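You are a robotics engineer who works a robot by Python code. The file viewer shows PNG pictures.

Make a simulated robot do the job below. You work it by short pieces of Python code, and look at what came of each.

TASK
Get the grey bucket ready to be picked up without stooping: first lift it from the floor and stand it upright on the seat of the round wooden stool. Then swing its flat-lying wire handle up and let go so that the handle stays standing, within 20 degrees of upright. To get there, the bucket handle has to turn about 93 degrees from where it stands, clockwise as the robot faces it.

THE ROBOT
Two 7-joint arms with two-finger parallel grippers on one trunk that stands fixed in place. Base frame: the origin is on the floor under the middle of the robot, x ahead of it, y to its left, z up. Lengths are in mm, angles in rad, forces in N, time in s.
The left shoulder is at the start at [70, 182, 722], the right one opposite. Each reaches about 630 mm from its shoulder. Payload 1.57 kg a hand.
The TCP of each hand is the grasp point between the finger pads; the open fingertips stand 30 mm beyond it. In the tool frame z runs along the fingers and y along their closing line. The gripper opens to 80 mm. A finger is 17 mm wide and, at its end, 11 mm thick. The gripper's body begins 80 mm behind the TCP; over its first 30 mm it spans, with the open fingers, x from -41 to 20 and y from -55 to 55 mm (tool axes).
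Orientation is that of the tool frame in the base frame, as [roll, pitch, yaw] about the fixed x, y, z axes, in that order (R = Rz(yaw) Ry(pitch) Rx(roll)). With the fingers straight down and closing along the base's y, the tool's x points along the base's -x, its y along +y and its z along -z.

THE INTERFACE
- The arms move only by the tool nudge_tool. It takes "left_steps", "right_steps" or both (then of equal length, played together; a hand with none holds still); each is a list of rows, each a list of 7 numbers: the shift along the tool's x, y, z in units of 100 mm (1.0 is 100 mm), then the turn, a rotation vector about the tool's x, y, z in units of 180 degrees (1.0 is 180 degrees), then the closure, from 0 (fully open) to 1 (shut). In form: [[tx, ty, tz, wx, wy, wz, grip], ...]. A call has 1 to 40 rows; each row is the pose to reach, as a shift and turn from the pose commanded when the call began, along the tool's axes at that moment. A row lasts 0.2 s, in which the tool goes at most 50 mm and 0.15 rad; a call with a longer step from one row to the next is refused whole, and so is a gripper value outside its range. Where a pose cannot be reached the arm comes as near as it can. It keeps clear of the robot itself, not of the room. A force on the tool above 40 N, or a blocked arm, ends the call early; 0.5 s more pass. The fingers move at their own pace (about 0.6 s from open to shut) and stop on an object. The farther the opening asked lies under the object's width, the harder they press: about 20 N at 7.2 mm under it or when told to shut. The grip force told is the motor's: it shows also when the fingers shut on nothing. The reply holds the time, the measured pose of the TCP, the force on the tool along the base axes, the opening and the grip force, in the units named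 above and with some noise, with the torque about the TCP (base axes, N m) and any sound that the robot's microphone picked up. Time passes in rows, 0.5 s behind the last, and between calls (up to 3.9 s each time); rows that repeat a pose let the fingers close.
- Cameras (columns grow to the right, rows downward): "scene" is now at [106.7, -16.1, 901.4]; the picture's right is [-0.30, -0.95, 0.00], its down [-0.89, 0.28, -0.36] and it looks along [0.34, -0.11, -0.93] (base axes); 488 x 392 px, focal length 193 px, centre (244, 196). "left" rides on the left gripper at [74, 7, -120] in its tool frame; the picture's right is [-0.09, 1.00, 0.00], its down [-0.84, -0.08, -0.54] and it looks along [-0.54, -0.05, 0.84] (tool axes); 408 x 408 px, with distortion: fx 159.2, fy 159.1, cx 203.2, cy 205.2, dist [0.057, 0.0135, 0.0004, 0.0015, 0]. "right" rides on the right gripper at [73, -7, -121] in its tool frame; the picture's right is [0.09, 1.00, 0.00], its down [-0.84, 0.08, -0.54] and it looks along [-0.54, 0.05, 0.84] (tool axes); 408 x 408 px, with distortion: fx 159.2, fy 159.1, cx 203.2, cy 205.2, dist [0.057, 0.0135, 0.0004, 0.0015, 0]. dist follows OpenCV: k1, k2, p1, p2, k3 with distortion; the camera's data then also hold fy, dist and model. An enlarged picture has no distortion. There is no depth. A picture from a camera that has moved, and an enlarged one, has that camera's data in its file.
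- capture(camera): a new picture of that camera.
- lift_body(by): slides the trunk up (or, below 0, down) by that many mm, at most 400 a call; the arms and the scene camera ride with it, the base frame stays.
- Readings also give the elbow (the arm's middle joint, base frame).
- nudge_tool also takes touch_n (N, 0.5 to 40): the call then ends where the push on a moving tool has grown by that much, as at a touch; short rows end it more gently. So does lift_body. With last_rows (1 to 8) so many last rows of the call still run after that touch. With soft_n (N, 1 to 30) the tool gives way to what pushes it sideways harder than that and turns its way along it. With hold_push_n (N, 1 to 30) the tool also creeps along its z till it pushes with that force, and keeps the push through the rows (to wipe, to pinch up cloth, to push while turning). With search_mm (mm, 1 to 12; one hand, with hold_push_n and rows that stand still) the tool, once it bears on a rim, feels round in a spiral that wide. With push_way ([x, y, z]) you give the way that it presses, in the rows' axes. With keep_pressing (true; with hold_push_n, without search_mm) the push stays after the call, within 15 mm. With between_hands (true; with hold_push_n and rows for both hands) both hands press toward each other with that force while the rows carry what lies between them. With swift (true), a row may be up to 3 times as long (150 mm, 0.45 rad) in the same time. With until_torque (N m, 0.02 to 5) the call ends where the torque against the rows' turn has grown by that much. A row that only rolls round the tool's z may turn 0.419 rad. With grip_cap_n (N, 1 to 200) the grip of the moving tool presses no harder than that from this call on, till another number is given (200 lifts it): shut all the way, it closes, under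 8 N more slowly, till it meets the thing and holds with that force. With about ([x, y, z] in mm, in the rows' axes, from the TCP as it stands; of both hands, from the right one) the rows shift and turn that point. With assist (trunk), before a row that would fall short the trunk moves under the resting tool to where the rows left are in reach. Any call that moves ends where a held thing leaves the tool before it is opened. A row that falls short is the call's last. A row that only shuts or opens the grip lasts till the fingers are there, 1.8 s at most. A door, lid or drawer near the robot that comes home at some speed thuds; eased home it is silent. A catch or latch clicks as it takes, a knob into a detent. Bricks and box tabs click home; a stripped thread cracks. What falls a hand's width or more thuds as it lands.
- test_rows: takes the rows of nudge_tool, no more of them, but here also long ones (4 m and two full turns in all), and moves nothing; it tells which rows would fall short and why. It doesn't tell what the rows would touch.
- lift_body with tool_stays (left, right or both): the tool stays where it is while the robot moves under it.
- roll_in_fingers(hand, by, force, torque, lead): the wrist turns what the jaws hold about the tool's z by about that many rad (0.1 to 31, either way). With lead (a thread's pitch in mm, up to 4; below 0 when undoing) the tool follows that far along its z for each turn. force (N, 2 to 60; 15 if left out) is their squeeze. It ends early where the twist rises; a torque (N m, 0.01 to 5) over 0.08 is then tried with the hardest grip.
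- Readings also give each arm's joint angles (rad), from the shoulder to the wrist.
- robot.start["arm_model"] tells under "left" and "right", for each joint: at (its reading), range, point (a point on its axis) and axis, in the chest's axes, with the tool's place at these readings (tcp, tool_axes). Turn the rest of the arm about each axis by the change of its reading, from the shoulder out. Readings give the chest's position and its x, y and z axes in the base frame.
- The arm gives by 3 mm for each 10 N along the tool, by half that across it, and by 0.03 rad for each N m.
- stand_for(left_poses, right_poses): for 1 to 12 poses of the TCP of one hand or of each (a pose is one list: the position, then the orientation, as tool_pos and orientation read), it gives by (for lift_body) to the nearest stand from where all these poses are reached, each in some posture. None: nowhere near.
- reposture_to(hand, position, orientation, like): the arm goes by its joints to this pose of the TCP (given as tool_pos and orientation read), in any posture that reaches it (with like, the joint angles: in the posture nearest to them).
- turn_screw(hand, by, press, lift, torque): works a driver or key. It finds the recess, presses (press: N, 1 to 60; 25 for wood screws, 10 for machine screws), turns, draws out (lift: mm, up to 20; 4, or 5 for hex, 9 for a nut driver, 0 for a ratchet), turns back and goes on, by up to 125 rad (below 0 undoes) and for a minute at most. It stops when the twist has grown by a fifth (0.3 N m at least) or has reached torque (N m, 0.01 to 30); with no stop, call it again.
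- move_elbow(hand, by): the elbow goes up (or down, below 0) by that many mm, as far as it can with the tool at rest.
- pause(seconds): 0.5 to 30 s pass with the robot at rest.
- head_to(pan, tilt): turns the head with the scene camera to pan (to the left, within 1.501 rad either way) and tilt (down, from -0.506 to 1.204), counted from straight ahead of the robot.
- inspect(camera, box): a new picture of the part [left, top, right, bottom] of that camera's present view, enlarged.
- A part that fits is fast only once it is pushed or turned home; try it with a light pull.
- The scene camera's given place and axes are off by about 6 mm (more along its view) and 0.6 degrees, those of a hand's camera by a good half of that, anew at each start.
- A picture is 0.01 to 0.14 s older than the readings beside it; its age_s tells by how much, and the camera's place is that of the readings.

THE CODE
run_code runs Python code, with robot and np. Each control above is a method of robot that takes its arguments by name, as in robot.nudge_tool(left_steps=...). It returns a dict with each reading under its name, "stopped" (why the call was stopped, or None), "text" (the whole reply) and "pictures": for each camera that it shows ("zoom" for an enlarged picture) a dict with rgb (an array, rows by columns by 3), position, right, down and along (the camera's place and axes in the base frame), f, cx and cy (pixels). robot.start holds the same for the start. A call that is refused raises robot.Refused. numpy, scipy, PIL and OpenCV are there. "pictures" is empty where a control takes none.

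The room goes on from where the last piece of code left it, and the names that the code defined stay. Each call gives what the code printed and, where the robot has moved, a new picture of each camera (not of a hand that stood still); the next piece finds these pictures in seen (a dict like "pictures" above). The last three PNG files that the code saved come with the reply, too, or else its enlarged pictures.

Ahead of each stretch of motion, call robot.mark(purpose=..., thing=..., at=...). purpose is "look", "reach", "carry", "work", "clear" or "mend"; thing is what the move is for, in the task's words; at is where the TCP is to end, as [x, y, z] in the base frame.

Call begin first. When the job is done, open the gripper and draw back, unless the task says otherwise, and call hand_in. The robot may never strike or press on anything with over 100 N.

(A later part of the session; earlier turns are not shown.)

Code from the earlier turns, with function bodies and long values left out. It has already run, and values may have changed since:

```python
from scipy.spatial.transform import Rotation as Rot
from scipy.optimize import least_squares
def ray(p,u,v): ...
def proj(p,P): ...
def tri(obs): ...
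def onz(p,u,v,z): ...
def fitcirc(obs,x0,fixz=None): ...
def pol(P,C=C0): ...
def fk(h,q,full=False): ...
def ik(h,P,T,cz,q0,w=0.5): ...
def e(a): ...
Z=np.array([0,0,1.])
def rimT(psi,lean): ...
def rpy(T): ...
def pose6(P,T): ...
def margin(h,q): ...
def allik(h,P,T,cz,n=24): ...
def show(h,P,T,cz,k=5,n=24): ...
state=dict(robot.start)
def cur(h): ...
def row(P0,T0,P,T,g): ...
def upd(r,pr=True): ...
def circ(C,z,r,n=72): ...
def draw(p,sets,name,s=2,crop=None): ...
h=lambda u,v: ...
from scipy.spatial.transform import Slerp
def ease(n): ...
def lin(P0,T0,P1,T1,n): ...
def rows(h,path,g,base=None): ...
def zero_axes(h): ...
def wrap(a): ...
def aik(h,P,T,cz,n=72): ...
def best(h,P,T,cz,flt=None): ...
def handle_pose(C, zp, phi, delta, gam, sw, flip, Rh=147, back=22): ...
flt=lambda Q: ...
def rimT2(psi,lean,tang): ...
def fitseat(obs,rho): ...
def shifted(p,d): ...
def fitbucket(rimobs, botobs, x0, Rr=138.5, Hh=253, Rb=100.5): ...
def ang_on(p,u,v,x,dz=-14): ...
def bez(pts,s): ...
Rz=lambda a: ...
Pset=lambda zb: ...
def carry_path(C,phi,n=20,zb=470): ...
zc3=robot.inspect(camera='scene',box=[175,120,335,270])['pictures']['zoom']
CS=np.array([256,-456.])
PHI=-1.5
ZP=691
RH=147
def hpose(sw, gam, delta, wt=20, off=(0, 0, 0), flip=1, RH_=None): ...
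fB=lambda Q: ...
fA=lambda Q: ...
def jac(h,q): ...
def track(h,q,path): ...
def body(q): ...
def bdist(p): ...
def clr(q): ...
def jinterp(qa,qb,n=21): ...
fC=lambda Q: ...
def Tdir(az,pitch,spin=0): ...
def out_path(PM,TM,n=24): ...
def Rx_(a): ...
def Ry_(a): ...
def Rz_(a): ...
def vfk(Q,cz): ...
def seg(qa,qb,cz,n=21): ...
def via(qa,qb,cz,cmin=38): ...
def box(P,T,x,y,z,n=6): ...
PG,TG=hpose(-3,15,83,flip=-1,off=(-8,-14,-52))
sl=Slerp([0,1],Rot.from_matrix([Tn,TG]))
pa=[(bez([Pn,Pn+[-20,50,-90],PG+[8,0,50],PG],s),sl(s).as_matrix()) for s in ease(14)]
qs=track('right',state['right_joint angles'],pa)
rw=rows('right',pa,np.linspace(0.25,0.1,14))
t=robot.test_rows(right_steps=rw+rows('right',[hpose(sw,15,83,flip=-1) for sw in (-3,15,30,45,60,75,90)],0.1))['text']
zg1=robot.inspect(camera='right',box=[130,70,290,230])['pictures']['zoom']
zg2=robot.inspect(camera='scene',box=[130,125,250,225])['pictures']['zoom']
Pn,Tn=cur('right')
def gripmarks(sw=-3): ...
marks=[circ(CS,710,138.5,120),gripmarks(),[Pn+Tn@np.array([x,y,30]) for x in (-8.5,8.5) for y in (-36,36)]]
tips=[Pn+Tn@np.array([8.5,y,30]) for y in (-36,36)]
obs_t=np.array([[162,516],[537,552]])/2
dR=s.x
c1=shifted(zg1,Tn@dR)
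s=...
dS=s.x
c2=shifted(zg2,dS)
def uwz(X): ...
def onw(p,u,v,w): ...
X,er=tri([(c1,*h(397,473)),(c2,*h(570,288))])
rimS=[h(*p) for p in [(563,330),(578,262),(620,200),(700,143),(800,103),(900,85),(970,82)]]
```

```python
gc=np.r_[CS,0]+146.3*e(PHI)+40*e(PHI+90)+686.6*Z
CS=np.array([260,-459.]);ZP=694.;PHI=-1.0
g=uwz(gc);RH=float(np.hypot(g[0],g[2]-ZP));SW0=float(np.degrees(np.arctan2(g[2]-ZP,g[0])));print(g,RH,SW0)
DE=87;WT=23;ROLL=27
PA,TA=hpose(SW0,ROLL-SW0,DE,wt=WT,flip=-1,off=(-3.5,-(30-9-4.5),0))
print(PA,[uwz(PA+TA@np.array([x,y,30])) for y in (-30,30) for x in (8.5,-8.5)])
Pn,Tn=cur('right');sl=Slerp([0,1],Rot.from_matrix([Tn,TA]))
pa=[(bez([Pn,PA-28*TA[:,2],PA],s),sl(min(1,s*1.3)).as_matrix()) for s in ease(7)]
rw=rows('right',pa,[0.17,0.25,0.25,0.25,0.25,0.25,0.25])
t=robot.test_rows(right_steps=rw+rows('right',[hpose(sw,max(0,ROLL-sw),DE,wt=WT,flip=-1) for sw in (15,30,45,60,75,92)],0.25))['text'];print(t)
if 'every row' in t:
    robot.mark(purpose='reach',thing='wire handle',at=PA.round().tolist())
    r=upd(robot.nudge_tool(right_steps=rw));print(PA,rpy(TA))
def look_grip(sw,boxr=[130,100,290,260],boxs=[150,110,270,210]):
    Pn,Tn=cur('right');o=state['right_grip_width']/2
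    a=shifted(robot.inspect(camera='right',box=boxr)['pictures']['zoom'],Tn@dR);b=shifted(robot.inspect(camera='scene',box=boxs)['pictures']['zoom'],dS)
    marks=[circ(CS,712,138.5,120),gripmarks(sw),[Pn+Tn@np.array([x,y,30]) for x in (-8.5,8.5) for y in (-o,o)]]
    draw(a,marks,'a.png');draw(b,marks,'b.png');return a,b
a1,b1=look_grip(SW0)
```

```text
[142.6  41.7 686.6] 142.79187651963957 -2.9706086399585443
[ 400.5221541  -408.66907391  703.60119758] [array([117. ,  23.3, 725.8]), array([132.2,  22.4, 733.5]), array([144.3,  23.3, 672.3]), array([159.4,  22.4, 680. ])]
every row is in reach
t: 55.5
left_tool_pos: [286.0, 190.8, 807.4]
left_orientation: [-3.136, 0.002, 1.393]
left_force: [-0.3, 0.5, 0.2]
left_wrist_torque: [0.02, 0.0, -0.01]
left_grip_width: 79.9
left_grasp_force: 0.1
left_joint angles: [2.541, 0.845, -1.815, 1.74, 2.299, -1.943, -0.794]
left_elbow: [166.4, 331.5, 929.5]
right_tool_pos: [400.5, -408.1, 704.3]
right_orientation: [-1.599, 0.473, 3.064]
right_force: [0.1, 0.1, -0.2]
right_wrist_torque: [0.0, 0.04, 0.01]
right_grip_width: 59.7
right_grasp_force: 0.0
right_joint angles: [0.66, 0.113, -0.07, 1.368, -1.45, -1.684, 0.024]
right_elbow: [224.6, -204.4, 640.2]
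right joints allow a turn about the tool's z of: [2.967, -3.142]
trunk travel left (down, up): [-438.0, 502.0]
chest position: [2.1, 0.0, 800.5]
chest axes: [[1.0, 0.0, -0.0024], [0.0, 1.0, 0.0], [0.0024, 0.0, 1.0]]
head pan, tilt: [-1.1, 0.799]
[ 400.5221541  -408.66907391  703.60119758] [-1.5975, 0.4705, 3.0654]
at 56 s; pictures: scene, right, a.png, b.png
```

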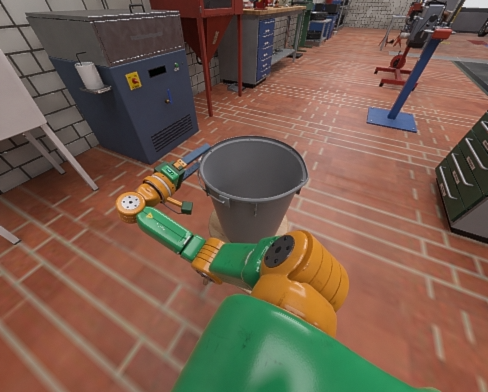

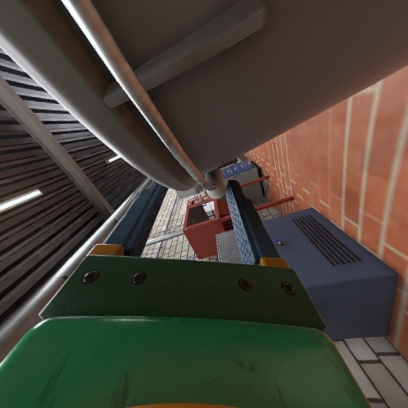

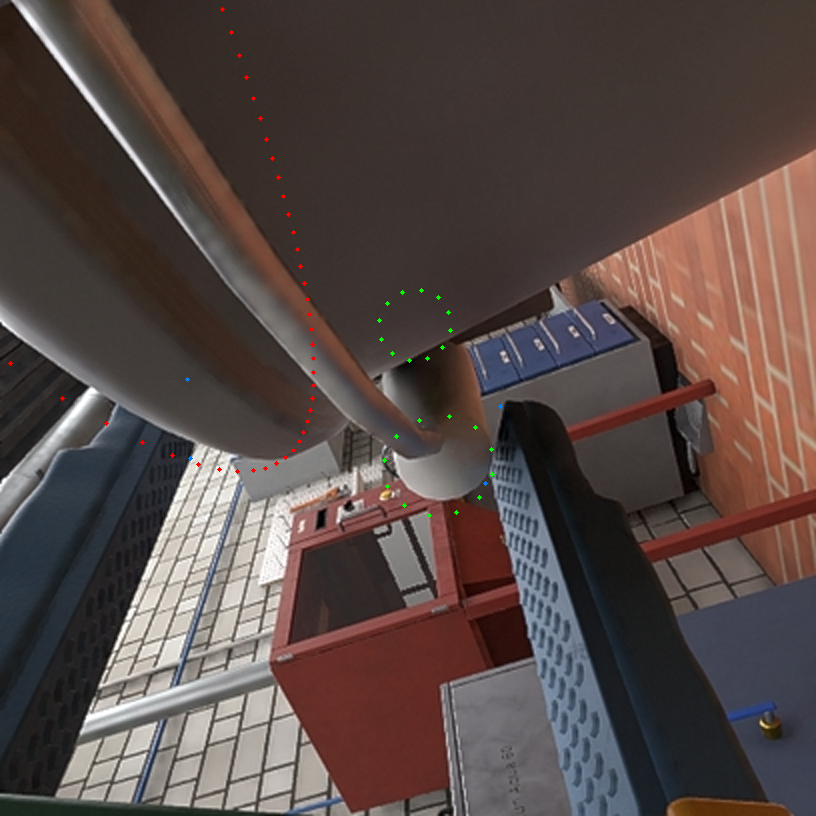

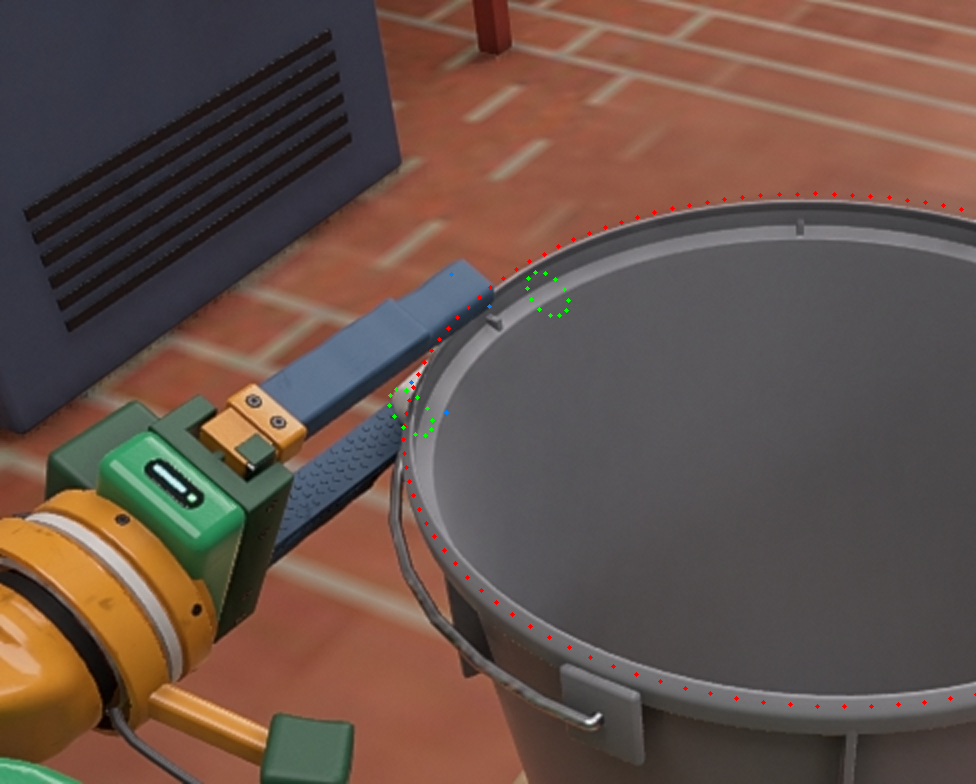

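```python
Pn,Tn=cur('right')
X,er=tri([(c1,*h(397,474)),(a1,*h(441,452))]);print(uwz(X),er,(Tn.T@(X-Pn)).round(1))
X,er=tri([(c1,*h(397,474)),(a1,*h(441,452)),(c2,*h(570,286)),(b1,*h(411,402))]);print(uwz(X),er,(Tn.T@(X-Pn)).round(1))
for w in (34,38,42): X=onw(a1,*h(441,452),w);print(uwz(X),(Tn.T@(X-Pn)).round(1))
print('far',[uwz(onw(a1,*h(424,365),w)) for w in (-10,-20,-30,-40)])
zz=robot.inspect(camera='right',box=[185,155,255,225])
```

```text
[143.5  36.  686.1] [np.float64(0.3), np.float64(0.3)] [ 3.9 18.  17.6]
[143.6  39.6 686.7] [np.float64(1.0), np.float64(1.9), np.float64(1.0), np.float64(1.7)] [ 3.7 17.5 14. ]
[144.6  34.  686. ] [ 2.9 18.5 19.5]
[142.8  38.  685.7] [ 4.9 18.  15.6]
[140.9  42.  685.4] [ 6.8 17.5 11.7]
far [array([142.4, -10. , 685.9]), array([145.7, -20. , 686.5]), array([149.1, -30. , 687.1]), array([152.4, -40. , 687.8])]
at 56 s; pictures: 121_zoom.png
```

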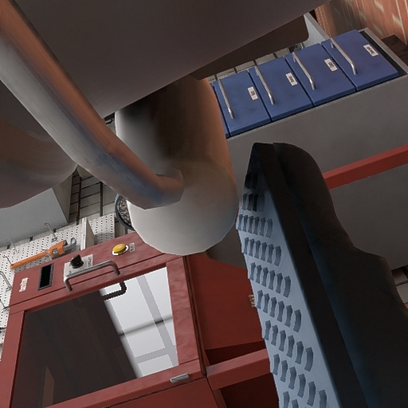

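```python
RH=143.2
def scoop(sw):
    ox=np.interp(sw,[-3,10,15,25],[-3.3,-5.3,-5.3,0]);wt=np.interp(sw,[-4.5,0,14,25],[23,21,21,17])
    return hpose(sw,ROLL-sw,DE,wt=wt,flip=-1,off=(ox,-21.2,0))
sws=np.linspace(-3.2,25,17);pa=[scoop(s) for s in sws]
for p,t in pa[::2]: print(p.round(1),uwz(p+t@[8.5,30,30]))
robot.mark(purpose='work',thing='wire handle',at=hpose(90,0,DE,wt=17,flip=-1)[0].round().tolist())
r=upd(robot.nudge_tool(right_steps=rows('right',pa,0.25),touch_n=2.5))
a2,b2=look_grip(25)
```

```text
[ 398.6 -409.2  707.1] [142.3  22.7 675.8]
[ 399.2 -410.7  716.1] [143.   21.2 684.8]
[ 399.4 -410.7  725.2] [143.2  21.2 693.9]
[ 399.  -410.7  734.2] [142.8  21.2 702.9]
[ 398.  -410.7  743.1] [141.8  21.2 711.8]
[ 396.  -410.8  751.7] [139.8  21.  720.4]
[ 392.2 -412.   759.4] [136.   19.8 728.1]
[ 387.5 -413.1  766.9] [131.4  18.6 735.6]
[ 382.4 -414.2  774.1] [126.2  17.4 742.8]
t: 59.3
left_tool_pos: [286.0, 190.8, 807.4]
left_orientation: [-3.136, 0.002, 1.393]
left_force: [0.2, -0.2, 0.4]
left_wrist_torque: [0.0, -0.01, -0.02]
left_grip_width: 79.9
left_grasp_force: 0.0
left_joint angles: [2.541, 0.845, -1.815, 1.74, 2.299, -1.943, -0.792]
left_elbow: [166.4, 331.5, 929.5]
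right_tool_pos: [381.9, -415.8, 774.3]
right_orientation: [-1.602, 0.473, 3.064]
right_force: [0.1, 0.5, -0.4]
right_wrist_torque: [0.01, -0.01, 0.03]
right_grip_width: 59.8
right_grasp_force: 0.1
right_joint angles: [0.744, 0.15, -0.051, 1.604, -1.447, -1.688, -0.297]
right_elbow: [233.5, -213.3, 657.3]
right joints allow a turn about the tool's z of: [3.316, -2.793]
trunk travel left (down, up): [-438.0, 502.0]
chest position: [2.2, 0.0, 800.5]
chest axes: [[1.0, 0.0, -0.0026], [0.0, 1.0, 0.0], [0.0026, 0.0, 1.0]]
head pan, tilt: [-1.1, 0.799]
at 59 s; pictures: scene, right, a.png, b.png
```

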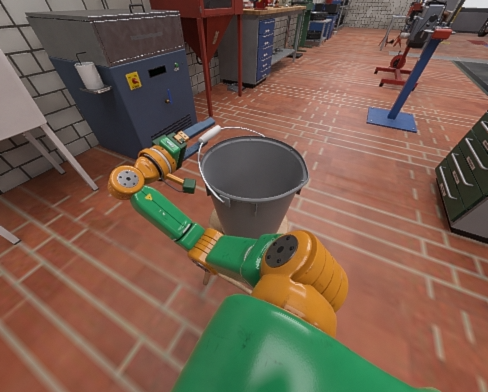

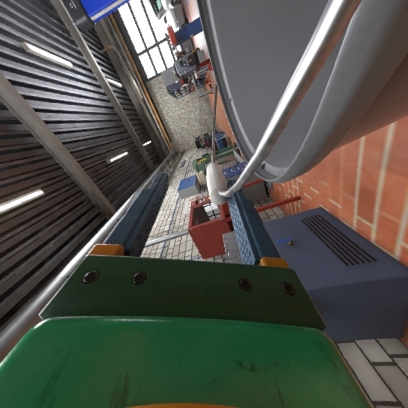

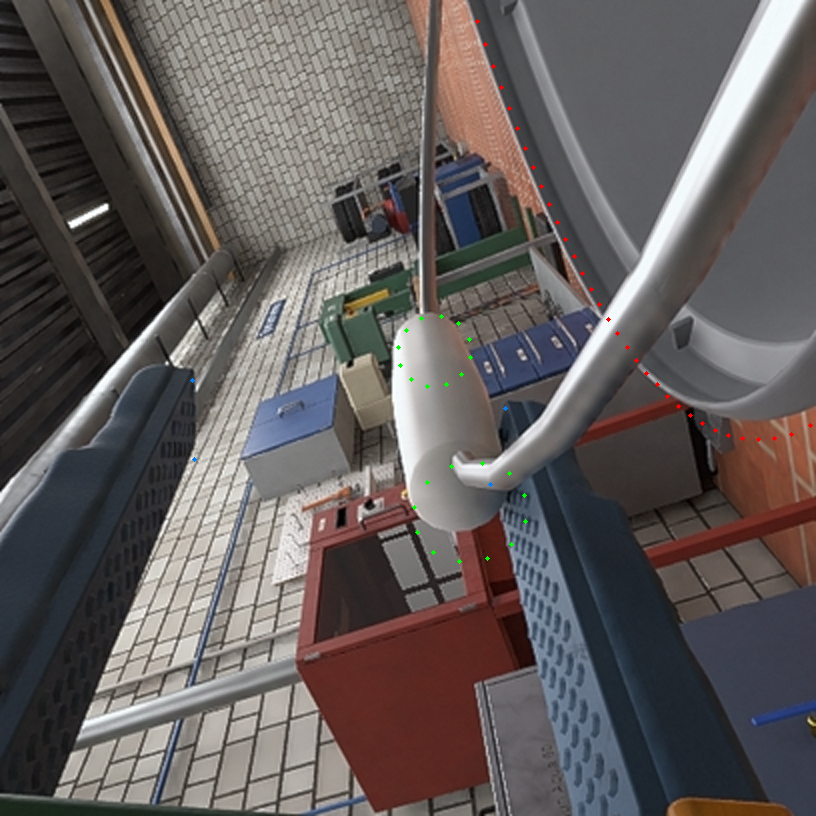

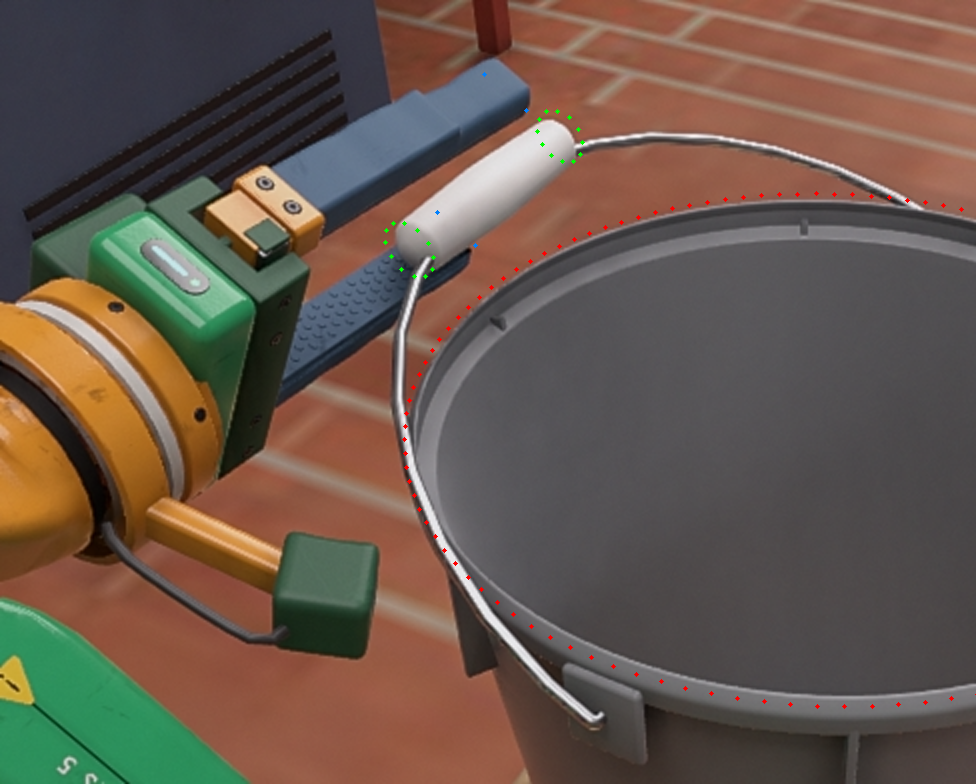

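```python
Pn,Tn=cur('right')
for nm,pa_,pb_ in (('near',(458,482),(421,248)),('far',(428,346),(555,141)),('wire',(459,464),(428,260))):
    X,er=tri([(a2,*h(*pa_)),(b2,*h(*pb_))]);print(nm,uwz(X),er,(Tn.T@(X-Pn)).round(1))
X,er=tri([(a2,*h(682,332)),(b2,*h(498,322))]);print('rib',uwz(X),er)
print('pivot',[uwz(onz(b2,*h(595,724),z)) for z in (688,691,694,697)])
rimS=[h(*p) for p in [(410,420),(440,345),(510,280),(600,233),(700,209),(820,200),(930,208)]]
for z in (708,711): print(fitcirc([(b2,rimS)],[257,-456,709,139],fixz=z))
```

```text
near [125.3  42.1 755. ] [np.float64(0.9), np.float64(0.9)] [ 4.9 19.1  3.6]
far [126.7 -38.  755.6] [np.float64(1.0), np.float64(1.0)] [-0.9 18.9 83.5]
wire [120.7  45.1 753.6] [np.float64(0.8), np.float64(0.8)] [ 9.8 18.2  0.8]
rib [128.5   5.6 706. ] [np.float64(0.4), np.float64(0.4)]
pivot [array([  3.7, 141.5, 688. ]), array([  2. , 143.8, 691. ]), array([4.00e-01, 1.46e+02, 6.94e+02]), array([ -1.3, 148.2, 697. ])]
(array([ 261.9, -461.8,  709. ,  138.2]), np.float64(0.54), np.float64(0.95))
(array([ 260.2, -458. ,  702.1,  136.8]), np.float64(0.54), np.float64(0.94))
at 59 s; pictures: none, as the robot has not moved
```

```python
ZP=692.;RH=140.5;PHI=-0.3
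Pn,Tn=cur('right');n=20;pa=[];gs=[]
def swing(s):
    sw=26.7+(90.3-26.7)*s;k=np.clip(s/0.3,0,1)
    return hpose(sw,0,DE,wt=17,flip=-1,off=(0,-19*(1-k),0)),0.25+(0.7125-0.25)*k
(P_,T_),_=swing(0);d0=Pn-P_;print(d0,np.degrees(Rot.from_matrix(Tn.T@T_).as_rotvec()))
for s in ease(n):
    (P,T),g=swing(s);pa.append((P+d0*max(0,1-s/0.25),T));gs.append(g)
rw=rows('right',pa,gs);t=robot.test_rows(right_steps=rw)['text'];print(t)
qs=track('right',state['right_joint angles'],pa)
for q in qs[3::4]: P,T,E,W,c=vfk(q,801);print(q.round(2),P[0].round(),E[0].round(),uwz(P[0]+T[0]@[87,-7,-112]))
if 'every row' in t:
    robot.mark(purpose='work',thing='wire handle',at=pa[-1][0].round().tolist())
    r=upd(robot.nudge_tool(right_steps=rw));print(pa[-1][0],rpy(pa[-1][1]))
    a3,b3=look_grip(90,boxs=[170,60,340,230])
```

```text
[ 3.27146529 -3.13838652  1.49115813] [-0.0764537  -0.6902962  -0.46042216]
every row is in reach
[ 0.73  0.15 -0.05  1.67 -1.45 -1.69 -0.24] [ 375. -413.  781.] [ 231. -213.  655.] [ 42.7 162.6 742.4]
[ 0.72  0.14 -0.03  1.82 -1.45 -1.69 -0.11] [ 354. -411.  799.] [ 230. -212.  654.] [ 35.2 164.4 742.5]
[ 0.72  0.15 -0.01  2.08 -1.45 -1.7  -0.03] [ 314. -411.  824.] [ 229. -214.  652.] [ 16.9 164.4 751.1]
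[ 0.69  0.15  0.02  2.29 -1.45 -1.7   0.05] [ 276. -411.  833.] [ 225. -215.  649.] [1.000e-01 1.645e+02 7.532e+02]
[ 0.67  0.15  0.04  2.39 -1.44 -1.7   0.09] [ 260. -411.  834.] [ 222. -215.  646.] [ -6.9 164.4 752.9]
t: 63.6
left_tool_pos: [285.9, 190.8, 807.3]
left_orientation: [-3.136, 0.002, 1.393]
left_force: [-0.4, -0.1, 0.0]
left_wrist_torque: [-0.03, 0.03, 0.0]
left_grip_width: 79.9
left_grasp_force: 0.0
left_joint angles: [2.538, 0.846, -1.815, 1.742, 2.297, -1.941, -0.794]
left_elbow: [167.3, 330.4, 930.5]
right_tool_pos: [260.1, -412.1, 833.5]
right_orientation: [-3.129, 1.521, 1.587]
right_force: [-0.2, 0.2, 0.3]
right_wrist_torque: [0.01, 0.02, 0.01]
right_grip_width: 22.7
right_grasp_force: 0.0
right_joint angles: [0.668, 0.143, 0.047, 2.402, -1.433, -1.696, 0.073]
right_elbow: [221.6, -215.3, 645.1]
right joints allow a turn about the tool's z of: [2.967, -3.142]
trunk travel left (down, up): [-438.0, 502.0]
chest position: [1.5, -0.3, 800.3]
chest axes: [[1.0, 0.0, -0.002], [0.0, 1.0, 0.0], [0.002, 0.0, 1.0]]
head pan, tilt: [-1.1, 0.799]
[ 259.50201143 -412.03786276  834.06813123] [3.0419, 1.5182, 1.466]
at 64 s; pictures: scene, right, a.png, b.png
```

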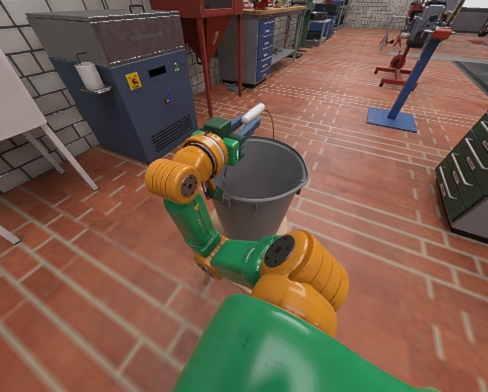

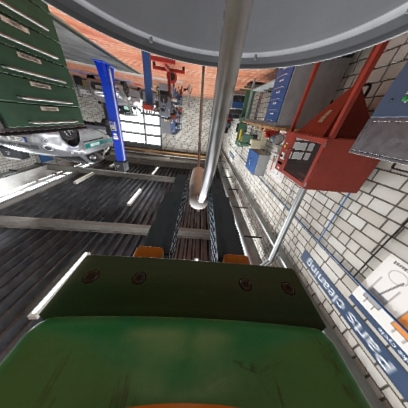

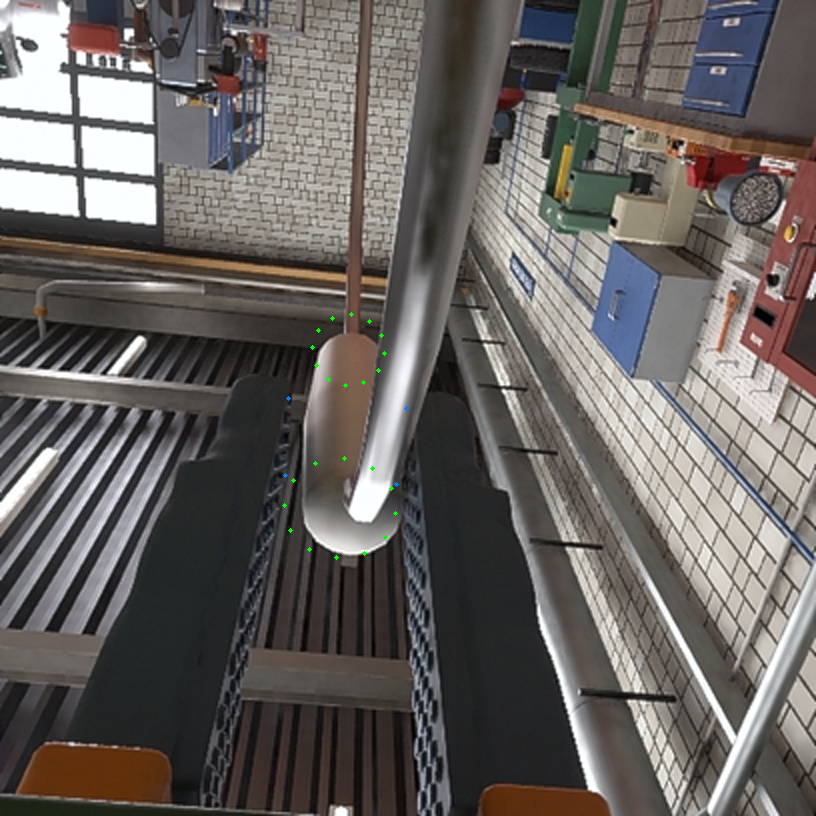

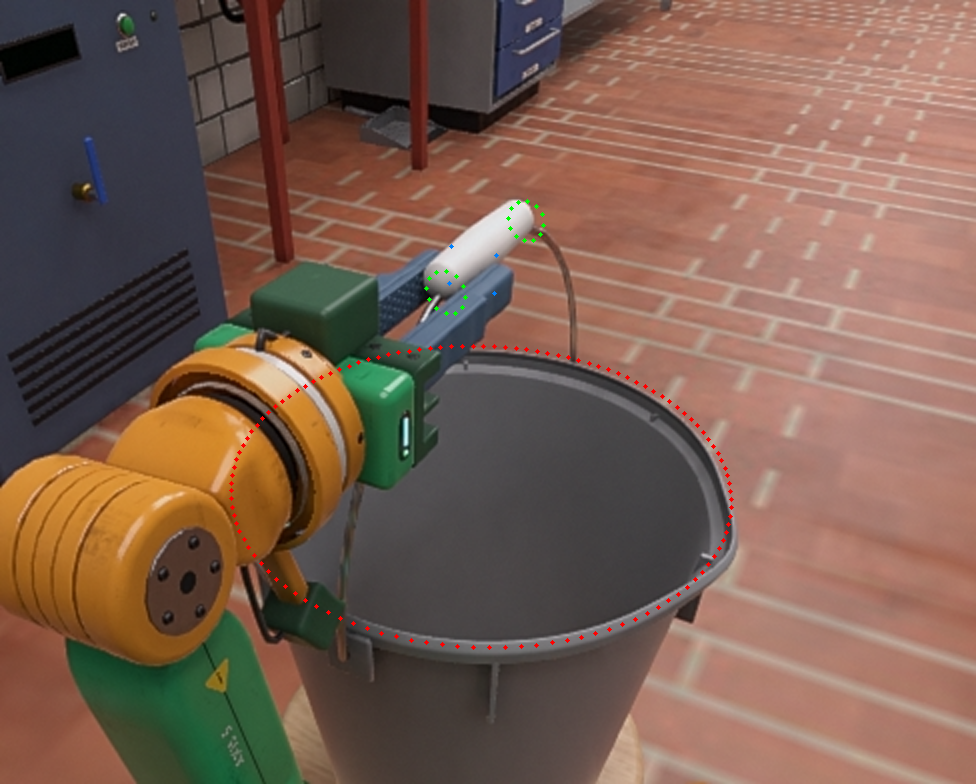

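```python
robot.mark(purpose='clear',thing='wire handle',at=[290,-290,850])
r=upd(robot.nudge_tool(right_steps=[[0,0,0,0,0,0,0.0]]))
a4,b4=look_grip(90,boxs=[170,60,340,230])
Pn,Tn=cur('right');PE=Pn-125*Tn[:,2]+[28,0,8]
paE=[(bez([Pn,Pn-70*Tn[:,2],PE],s),Tn) for s in ease(10)]
print(PE,robot.test_rows(right_steps=rows('right',paE,0))['text'])
for q in track('right',state['right_joint angles'],paE)[1::2]: P,T,E,W,c=vfk(q,801);print(q.round(2),P[0].round(),E[0].round(),W[0].round())
```

```text
t: 64.4
left_tool_pos: [285.9, 190.8, 807.3]
left_orientation: [-3.136, 0.002, 1.393]
left_force: [-0.2, 0.6, 0.4]
left_mean force: [0.04, -0.01, 0.02]
left_wrist_torque: [0.03, 0.03, 0.01]
left_grip_width: 79.9
left_grasp_force: 0.2
left_joint angles: [2.539, 0.846, -1.815, 1.742, 2.297, -1.941, -0.794]
left_elbow: [167.3, 330.4, 930.5]
right_tool_pos: [259.4, -412.6, 834.7]
right_orientation: [3.121, 1.516, 1.55]
right_force: [-0.3, -0.1, 0.3]
right_mean force: [0.41, 0.1, -0.05]
right_wrist_torque: [0.01, 0.02, -0.03]
right_grip_width: 80.3
right_grasp_force: 0.0
right_joint angles: [0.677, 0.143, 0.051, 2.398, -1.433, -1.696, 0.072]
right_elbow: [222.9, -216.8, 646.0]
right joints allow a turn about the tool's z of: [2.967, -3.142]
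trunk travel left (down, up): [-438.0, 502.0]
chest position: [1.5, -0.3, 800.3]
chest axes: [[1.0, 0.0, -0.002], [0.0, 1.0, 0.0], [0.002, 0.0, 1.0]]
head pan, tilt: [-1.1, 0.799]
[ 287.4215585  -287.78754014  849.54466206] every row is in reach
[ 0.69  0.11 -0.02  2.39 -1.51 -1.72  0.06] [ 260. -397.  836.] [ 225. -205.  648.] [ 260. -187.  847.]
[ 0.72  0.03 -0.17  2.36 -1.67 -1.77  0.05] [ 263. -364.  838.] [ 231. -186.  652.] [ 263. -154.  849.]
[ 0.77 -0.06 -0.31  2.27 -1.82 -1.82  0.07] [ 272. -327.  843.] [ 236. -163.  659.] [ 272. -117.  854.]
[ 0.81 -0.13 -0.39  2.15 -1.9  -1.87  0.11] [ 282. -298.  847.] [ 241. -145.  668.] [282. -89. 858.]
[ 0.84 -0.16 -0.42  2.09 -1.92 -1.89  0.13] [ 288. -287.  849.] [ 243. -138.  673.] [288. -77. 861.]
at 64 s; pictures: scene, right, a.png, b.png
```

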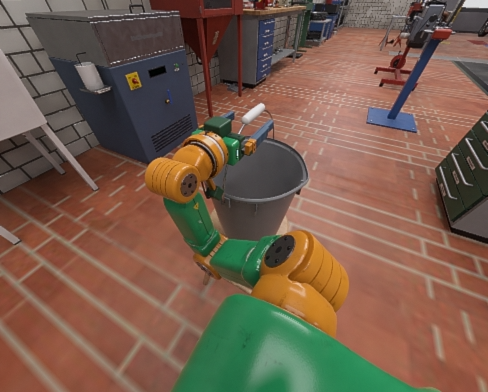

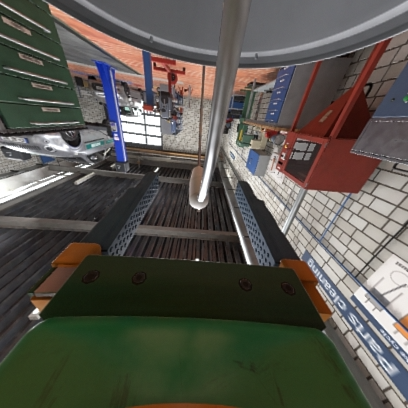

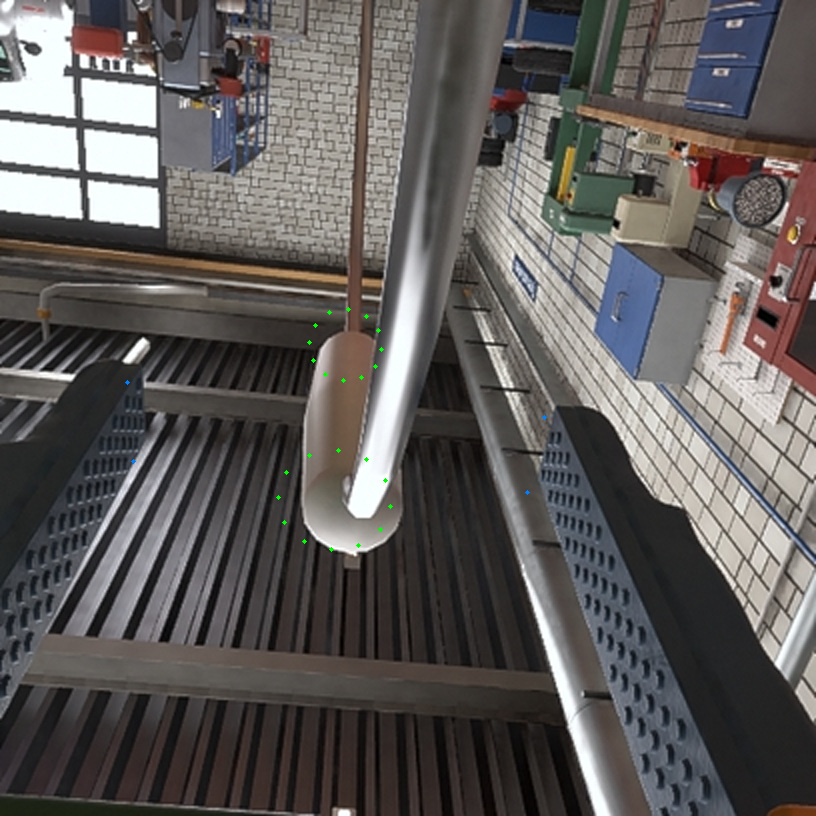

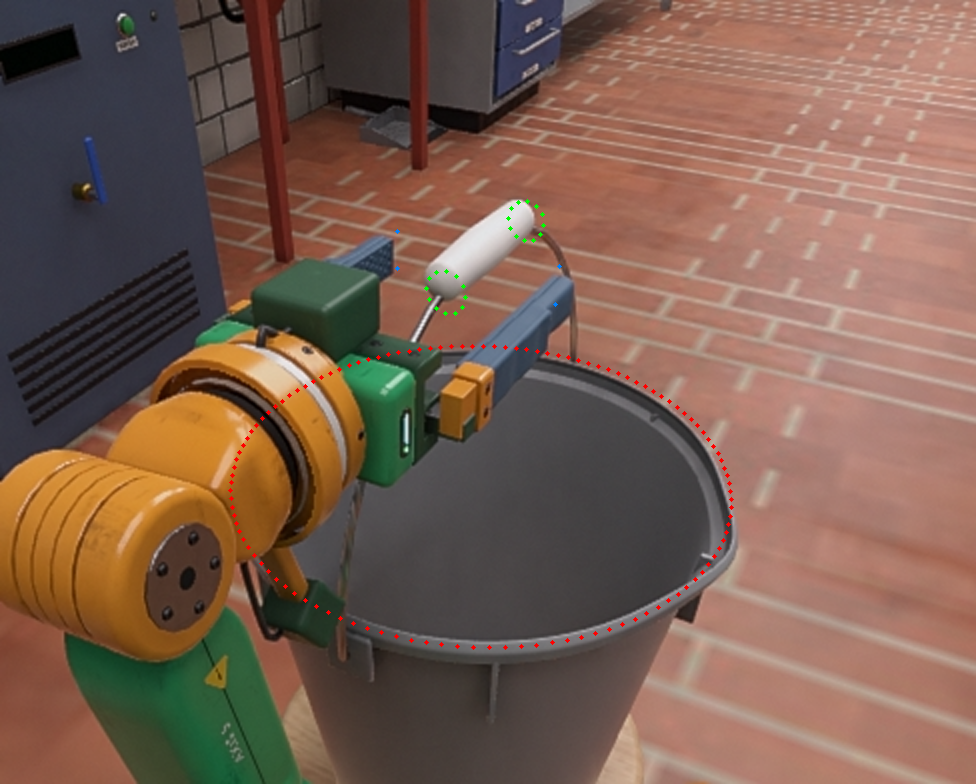

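```python
Pn,Tn=cur('right');PE=Pn-150*Tn[:,2]+[35,0,10]
paE=[(bez([Pn,Pn-85*Tn[:,2],PE],s),Tn) for s in ease(11)];rw=rows('right',paE,0)
t=robot.test_rows(right_steps=rw)['text'];print(t)
if 'every row' in t:
    robot.mark(purpose='clear',thing='wire handle',at=PE.round().tolist())
    r=upd(robot.nudge_tool(right_steps=rw))
    a5,b5=look_grip(90,boxr=[110,0,300,190],boxs=[160,80,360,290])
```

```text
every row is in reach
t: 67.1
left_tool_pos: [285.9, 190.8, 806.7]
left_orientation: [-3.136, 0.003, 1.39]
left_force: [-0.5, 0.7, -0.4]
left_wrist_torque: [-0.01, -0.01, 0.01]
left_grip_width: 79.9
left_grasp_force: 0.0
left_joint angles: [2.539, 0.845, -1.815, 1.74, 2.297, -1.943, -0.794]
left_elbow: [167.3, 330.4, 930.5]
right_tool_pos: [294.6, -262.0, 851.1]
right_orientation: [3.121, 1.516, 1.548]
right_force: [0.4, -0.2, 0.6]
right_wrist_torque: [0.0, 0.0, -0.02]
right_grip_width: 80.3
right_grasp_force: 0.1
right_joint angles: [0.829, -0.302, -0.417, 1.998, -2.019, -1.855, 0.202]
right_elbow: [235.3, -108.8, 676.9]
right joints allow a turn about the tool's z of: [2.793, -0.175]
trunk travel left (down, up): [-438.0, 502.0]
chest position: [0.9, 1.1, 800.4]
chest axes: [[1.0, 0.0, -0.0021], [0.0, 1.0, -0.0008], [0.0021, 0.0008, 1.0]]
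head pan, tilt: [-1.1, 0.799]
at 67 s; pictures: scene, right, a.png, b.png
```

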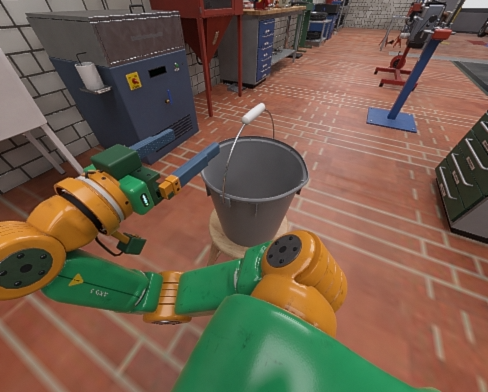

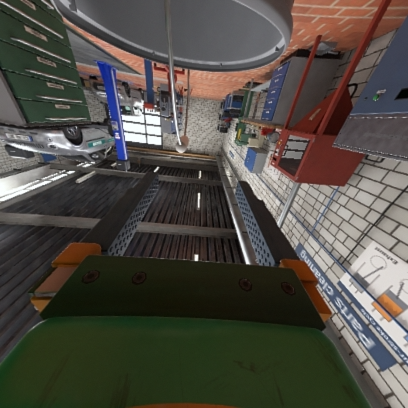

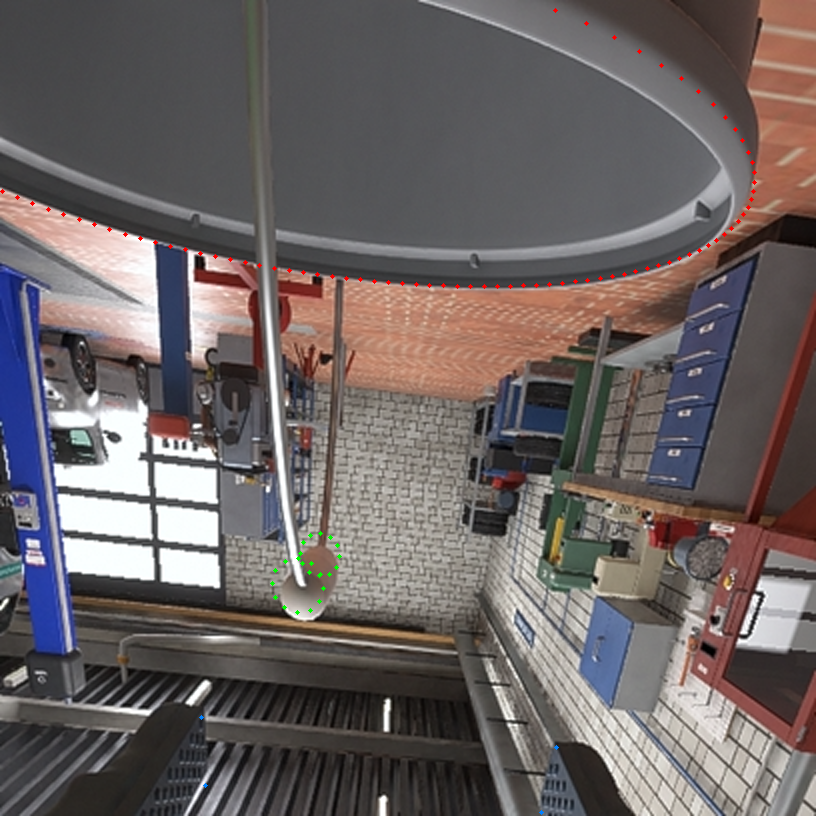

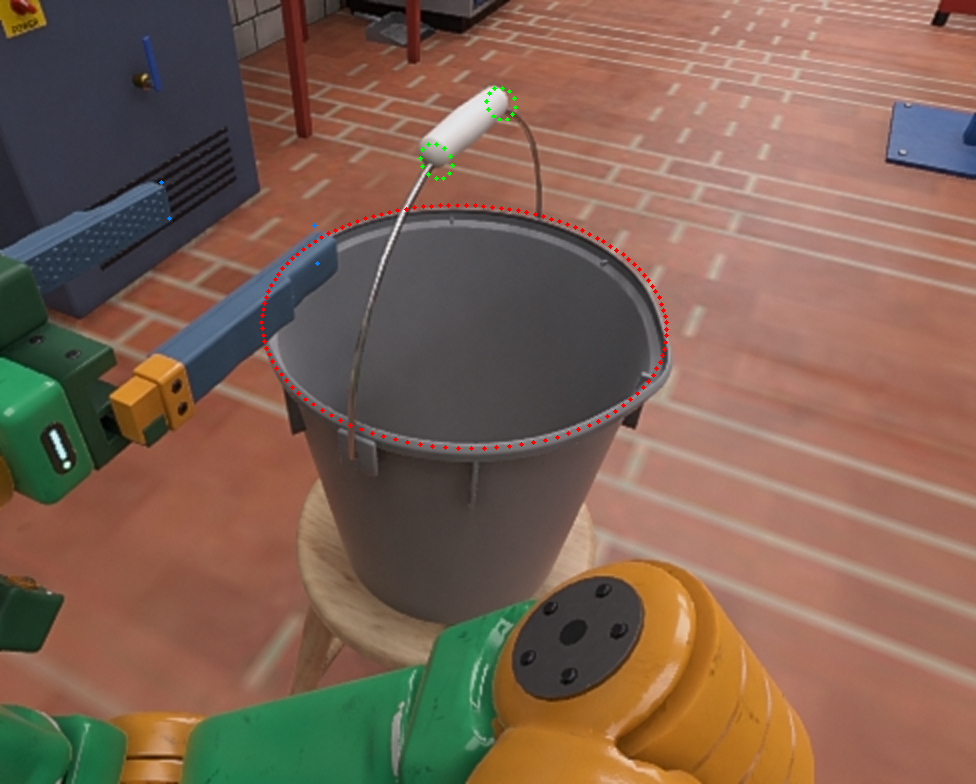

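```python
Xn,e1=tri([(a5,*h(303,597)),(b5,*h(434,152))]);Xf,e2=tri([(a5,*h(320,561)),(b5,*h(496,100))])
m=uwz((Xn+Xf)/2);pv=uwz(onz(b5,*h(352,458),ZP));print(uwz(Xn),uwz(Xf),pv,e1,e2)
print('handle off upright, deg:',np.degrees(np.arctan2(m[0]-pv[0],m[2]-ZP)),np.degrees(np.arctan2(m[0],m[2]-ZP)))
print('at release',uwz(onz(b4,*h(444,279),Xn[2])),'now',uwz(onz(b5,*h(434,152),Xn[2])))
```

```text
[  1.9  42.5 836.6] [  1.1 -40.2 835.3] [  2.8 145.4 692. ] [np.float64(0.0), np.float64(0.0)] [np.float64(0.7), np.float64(0.7)]
handle off upright, deg: -0.5172395135475559 0.5968094512291772
at release [  2.6  40.7 836.6] now [  1.8  42.6 836.6]
at 67 s; pictures: none, as the robot has not moved
```

Request:
hand_in()

```text
Handed in.
```

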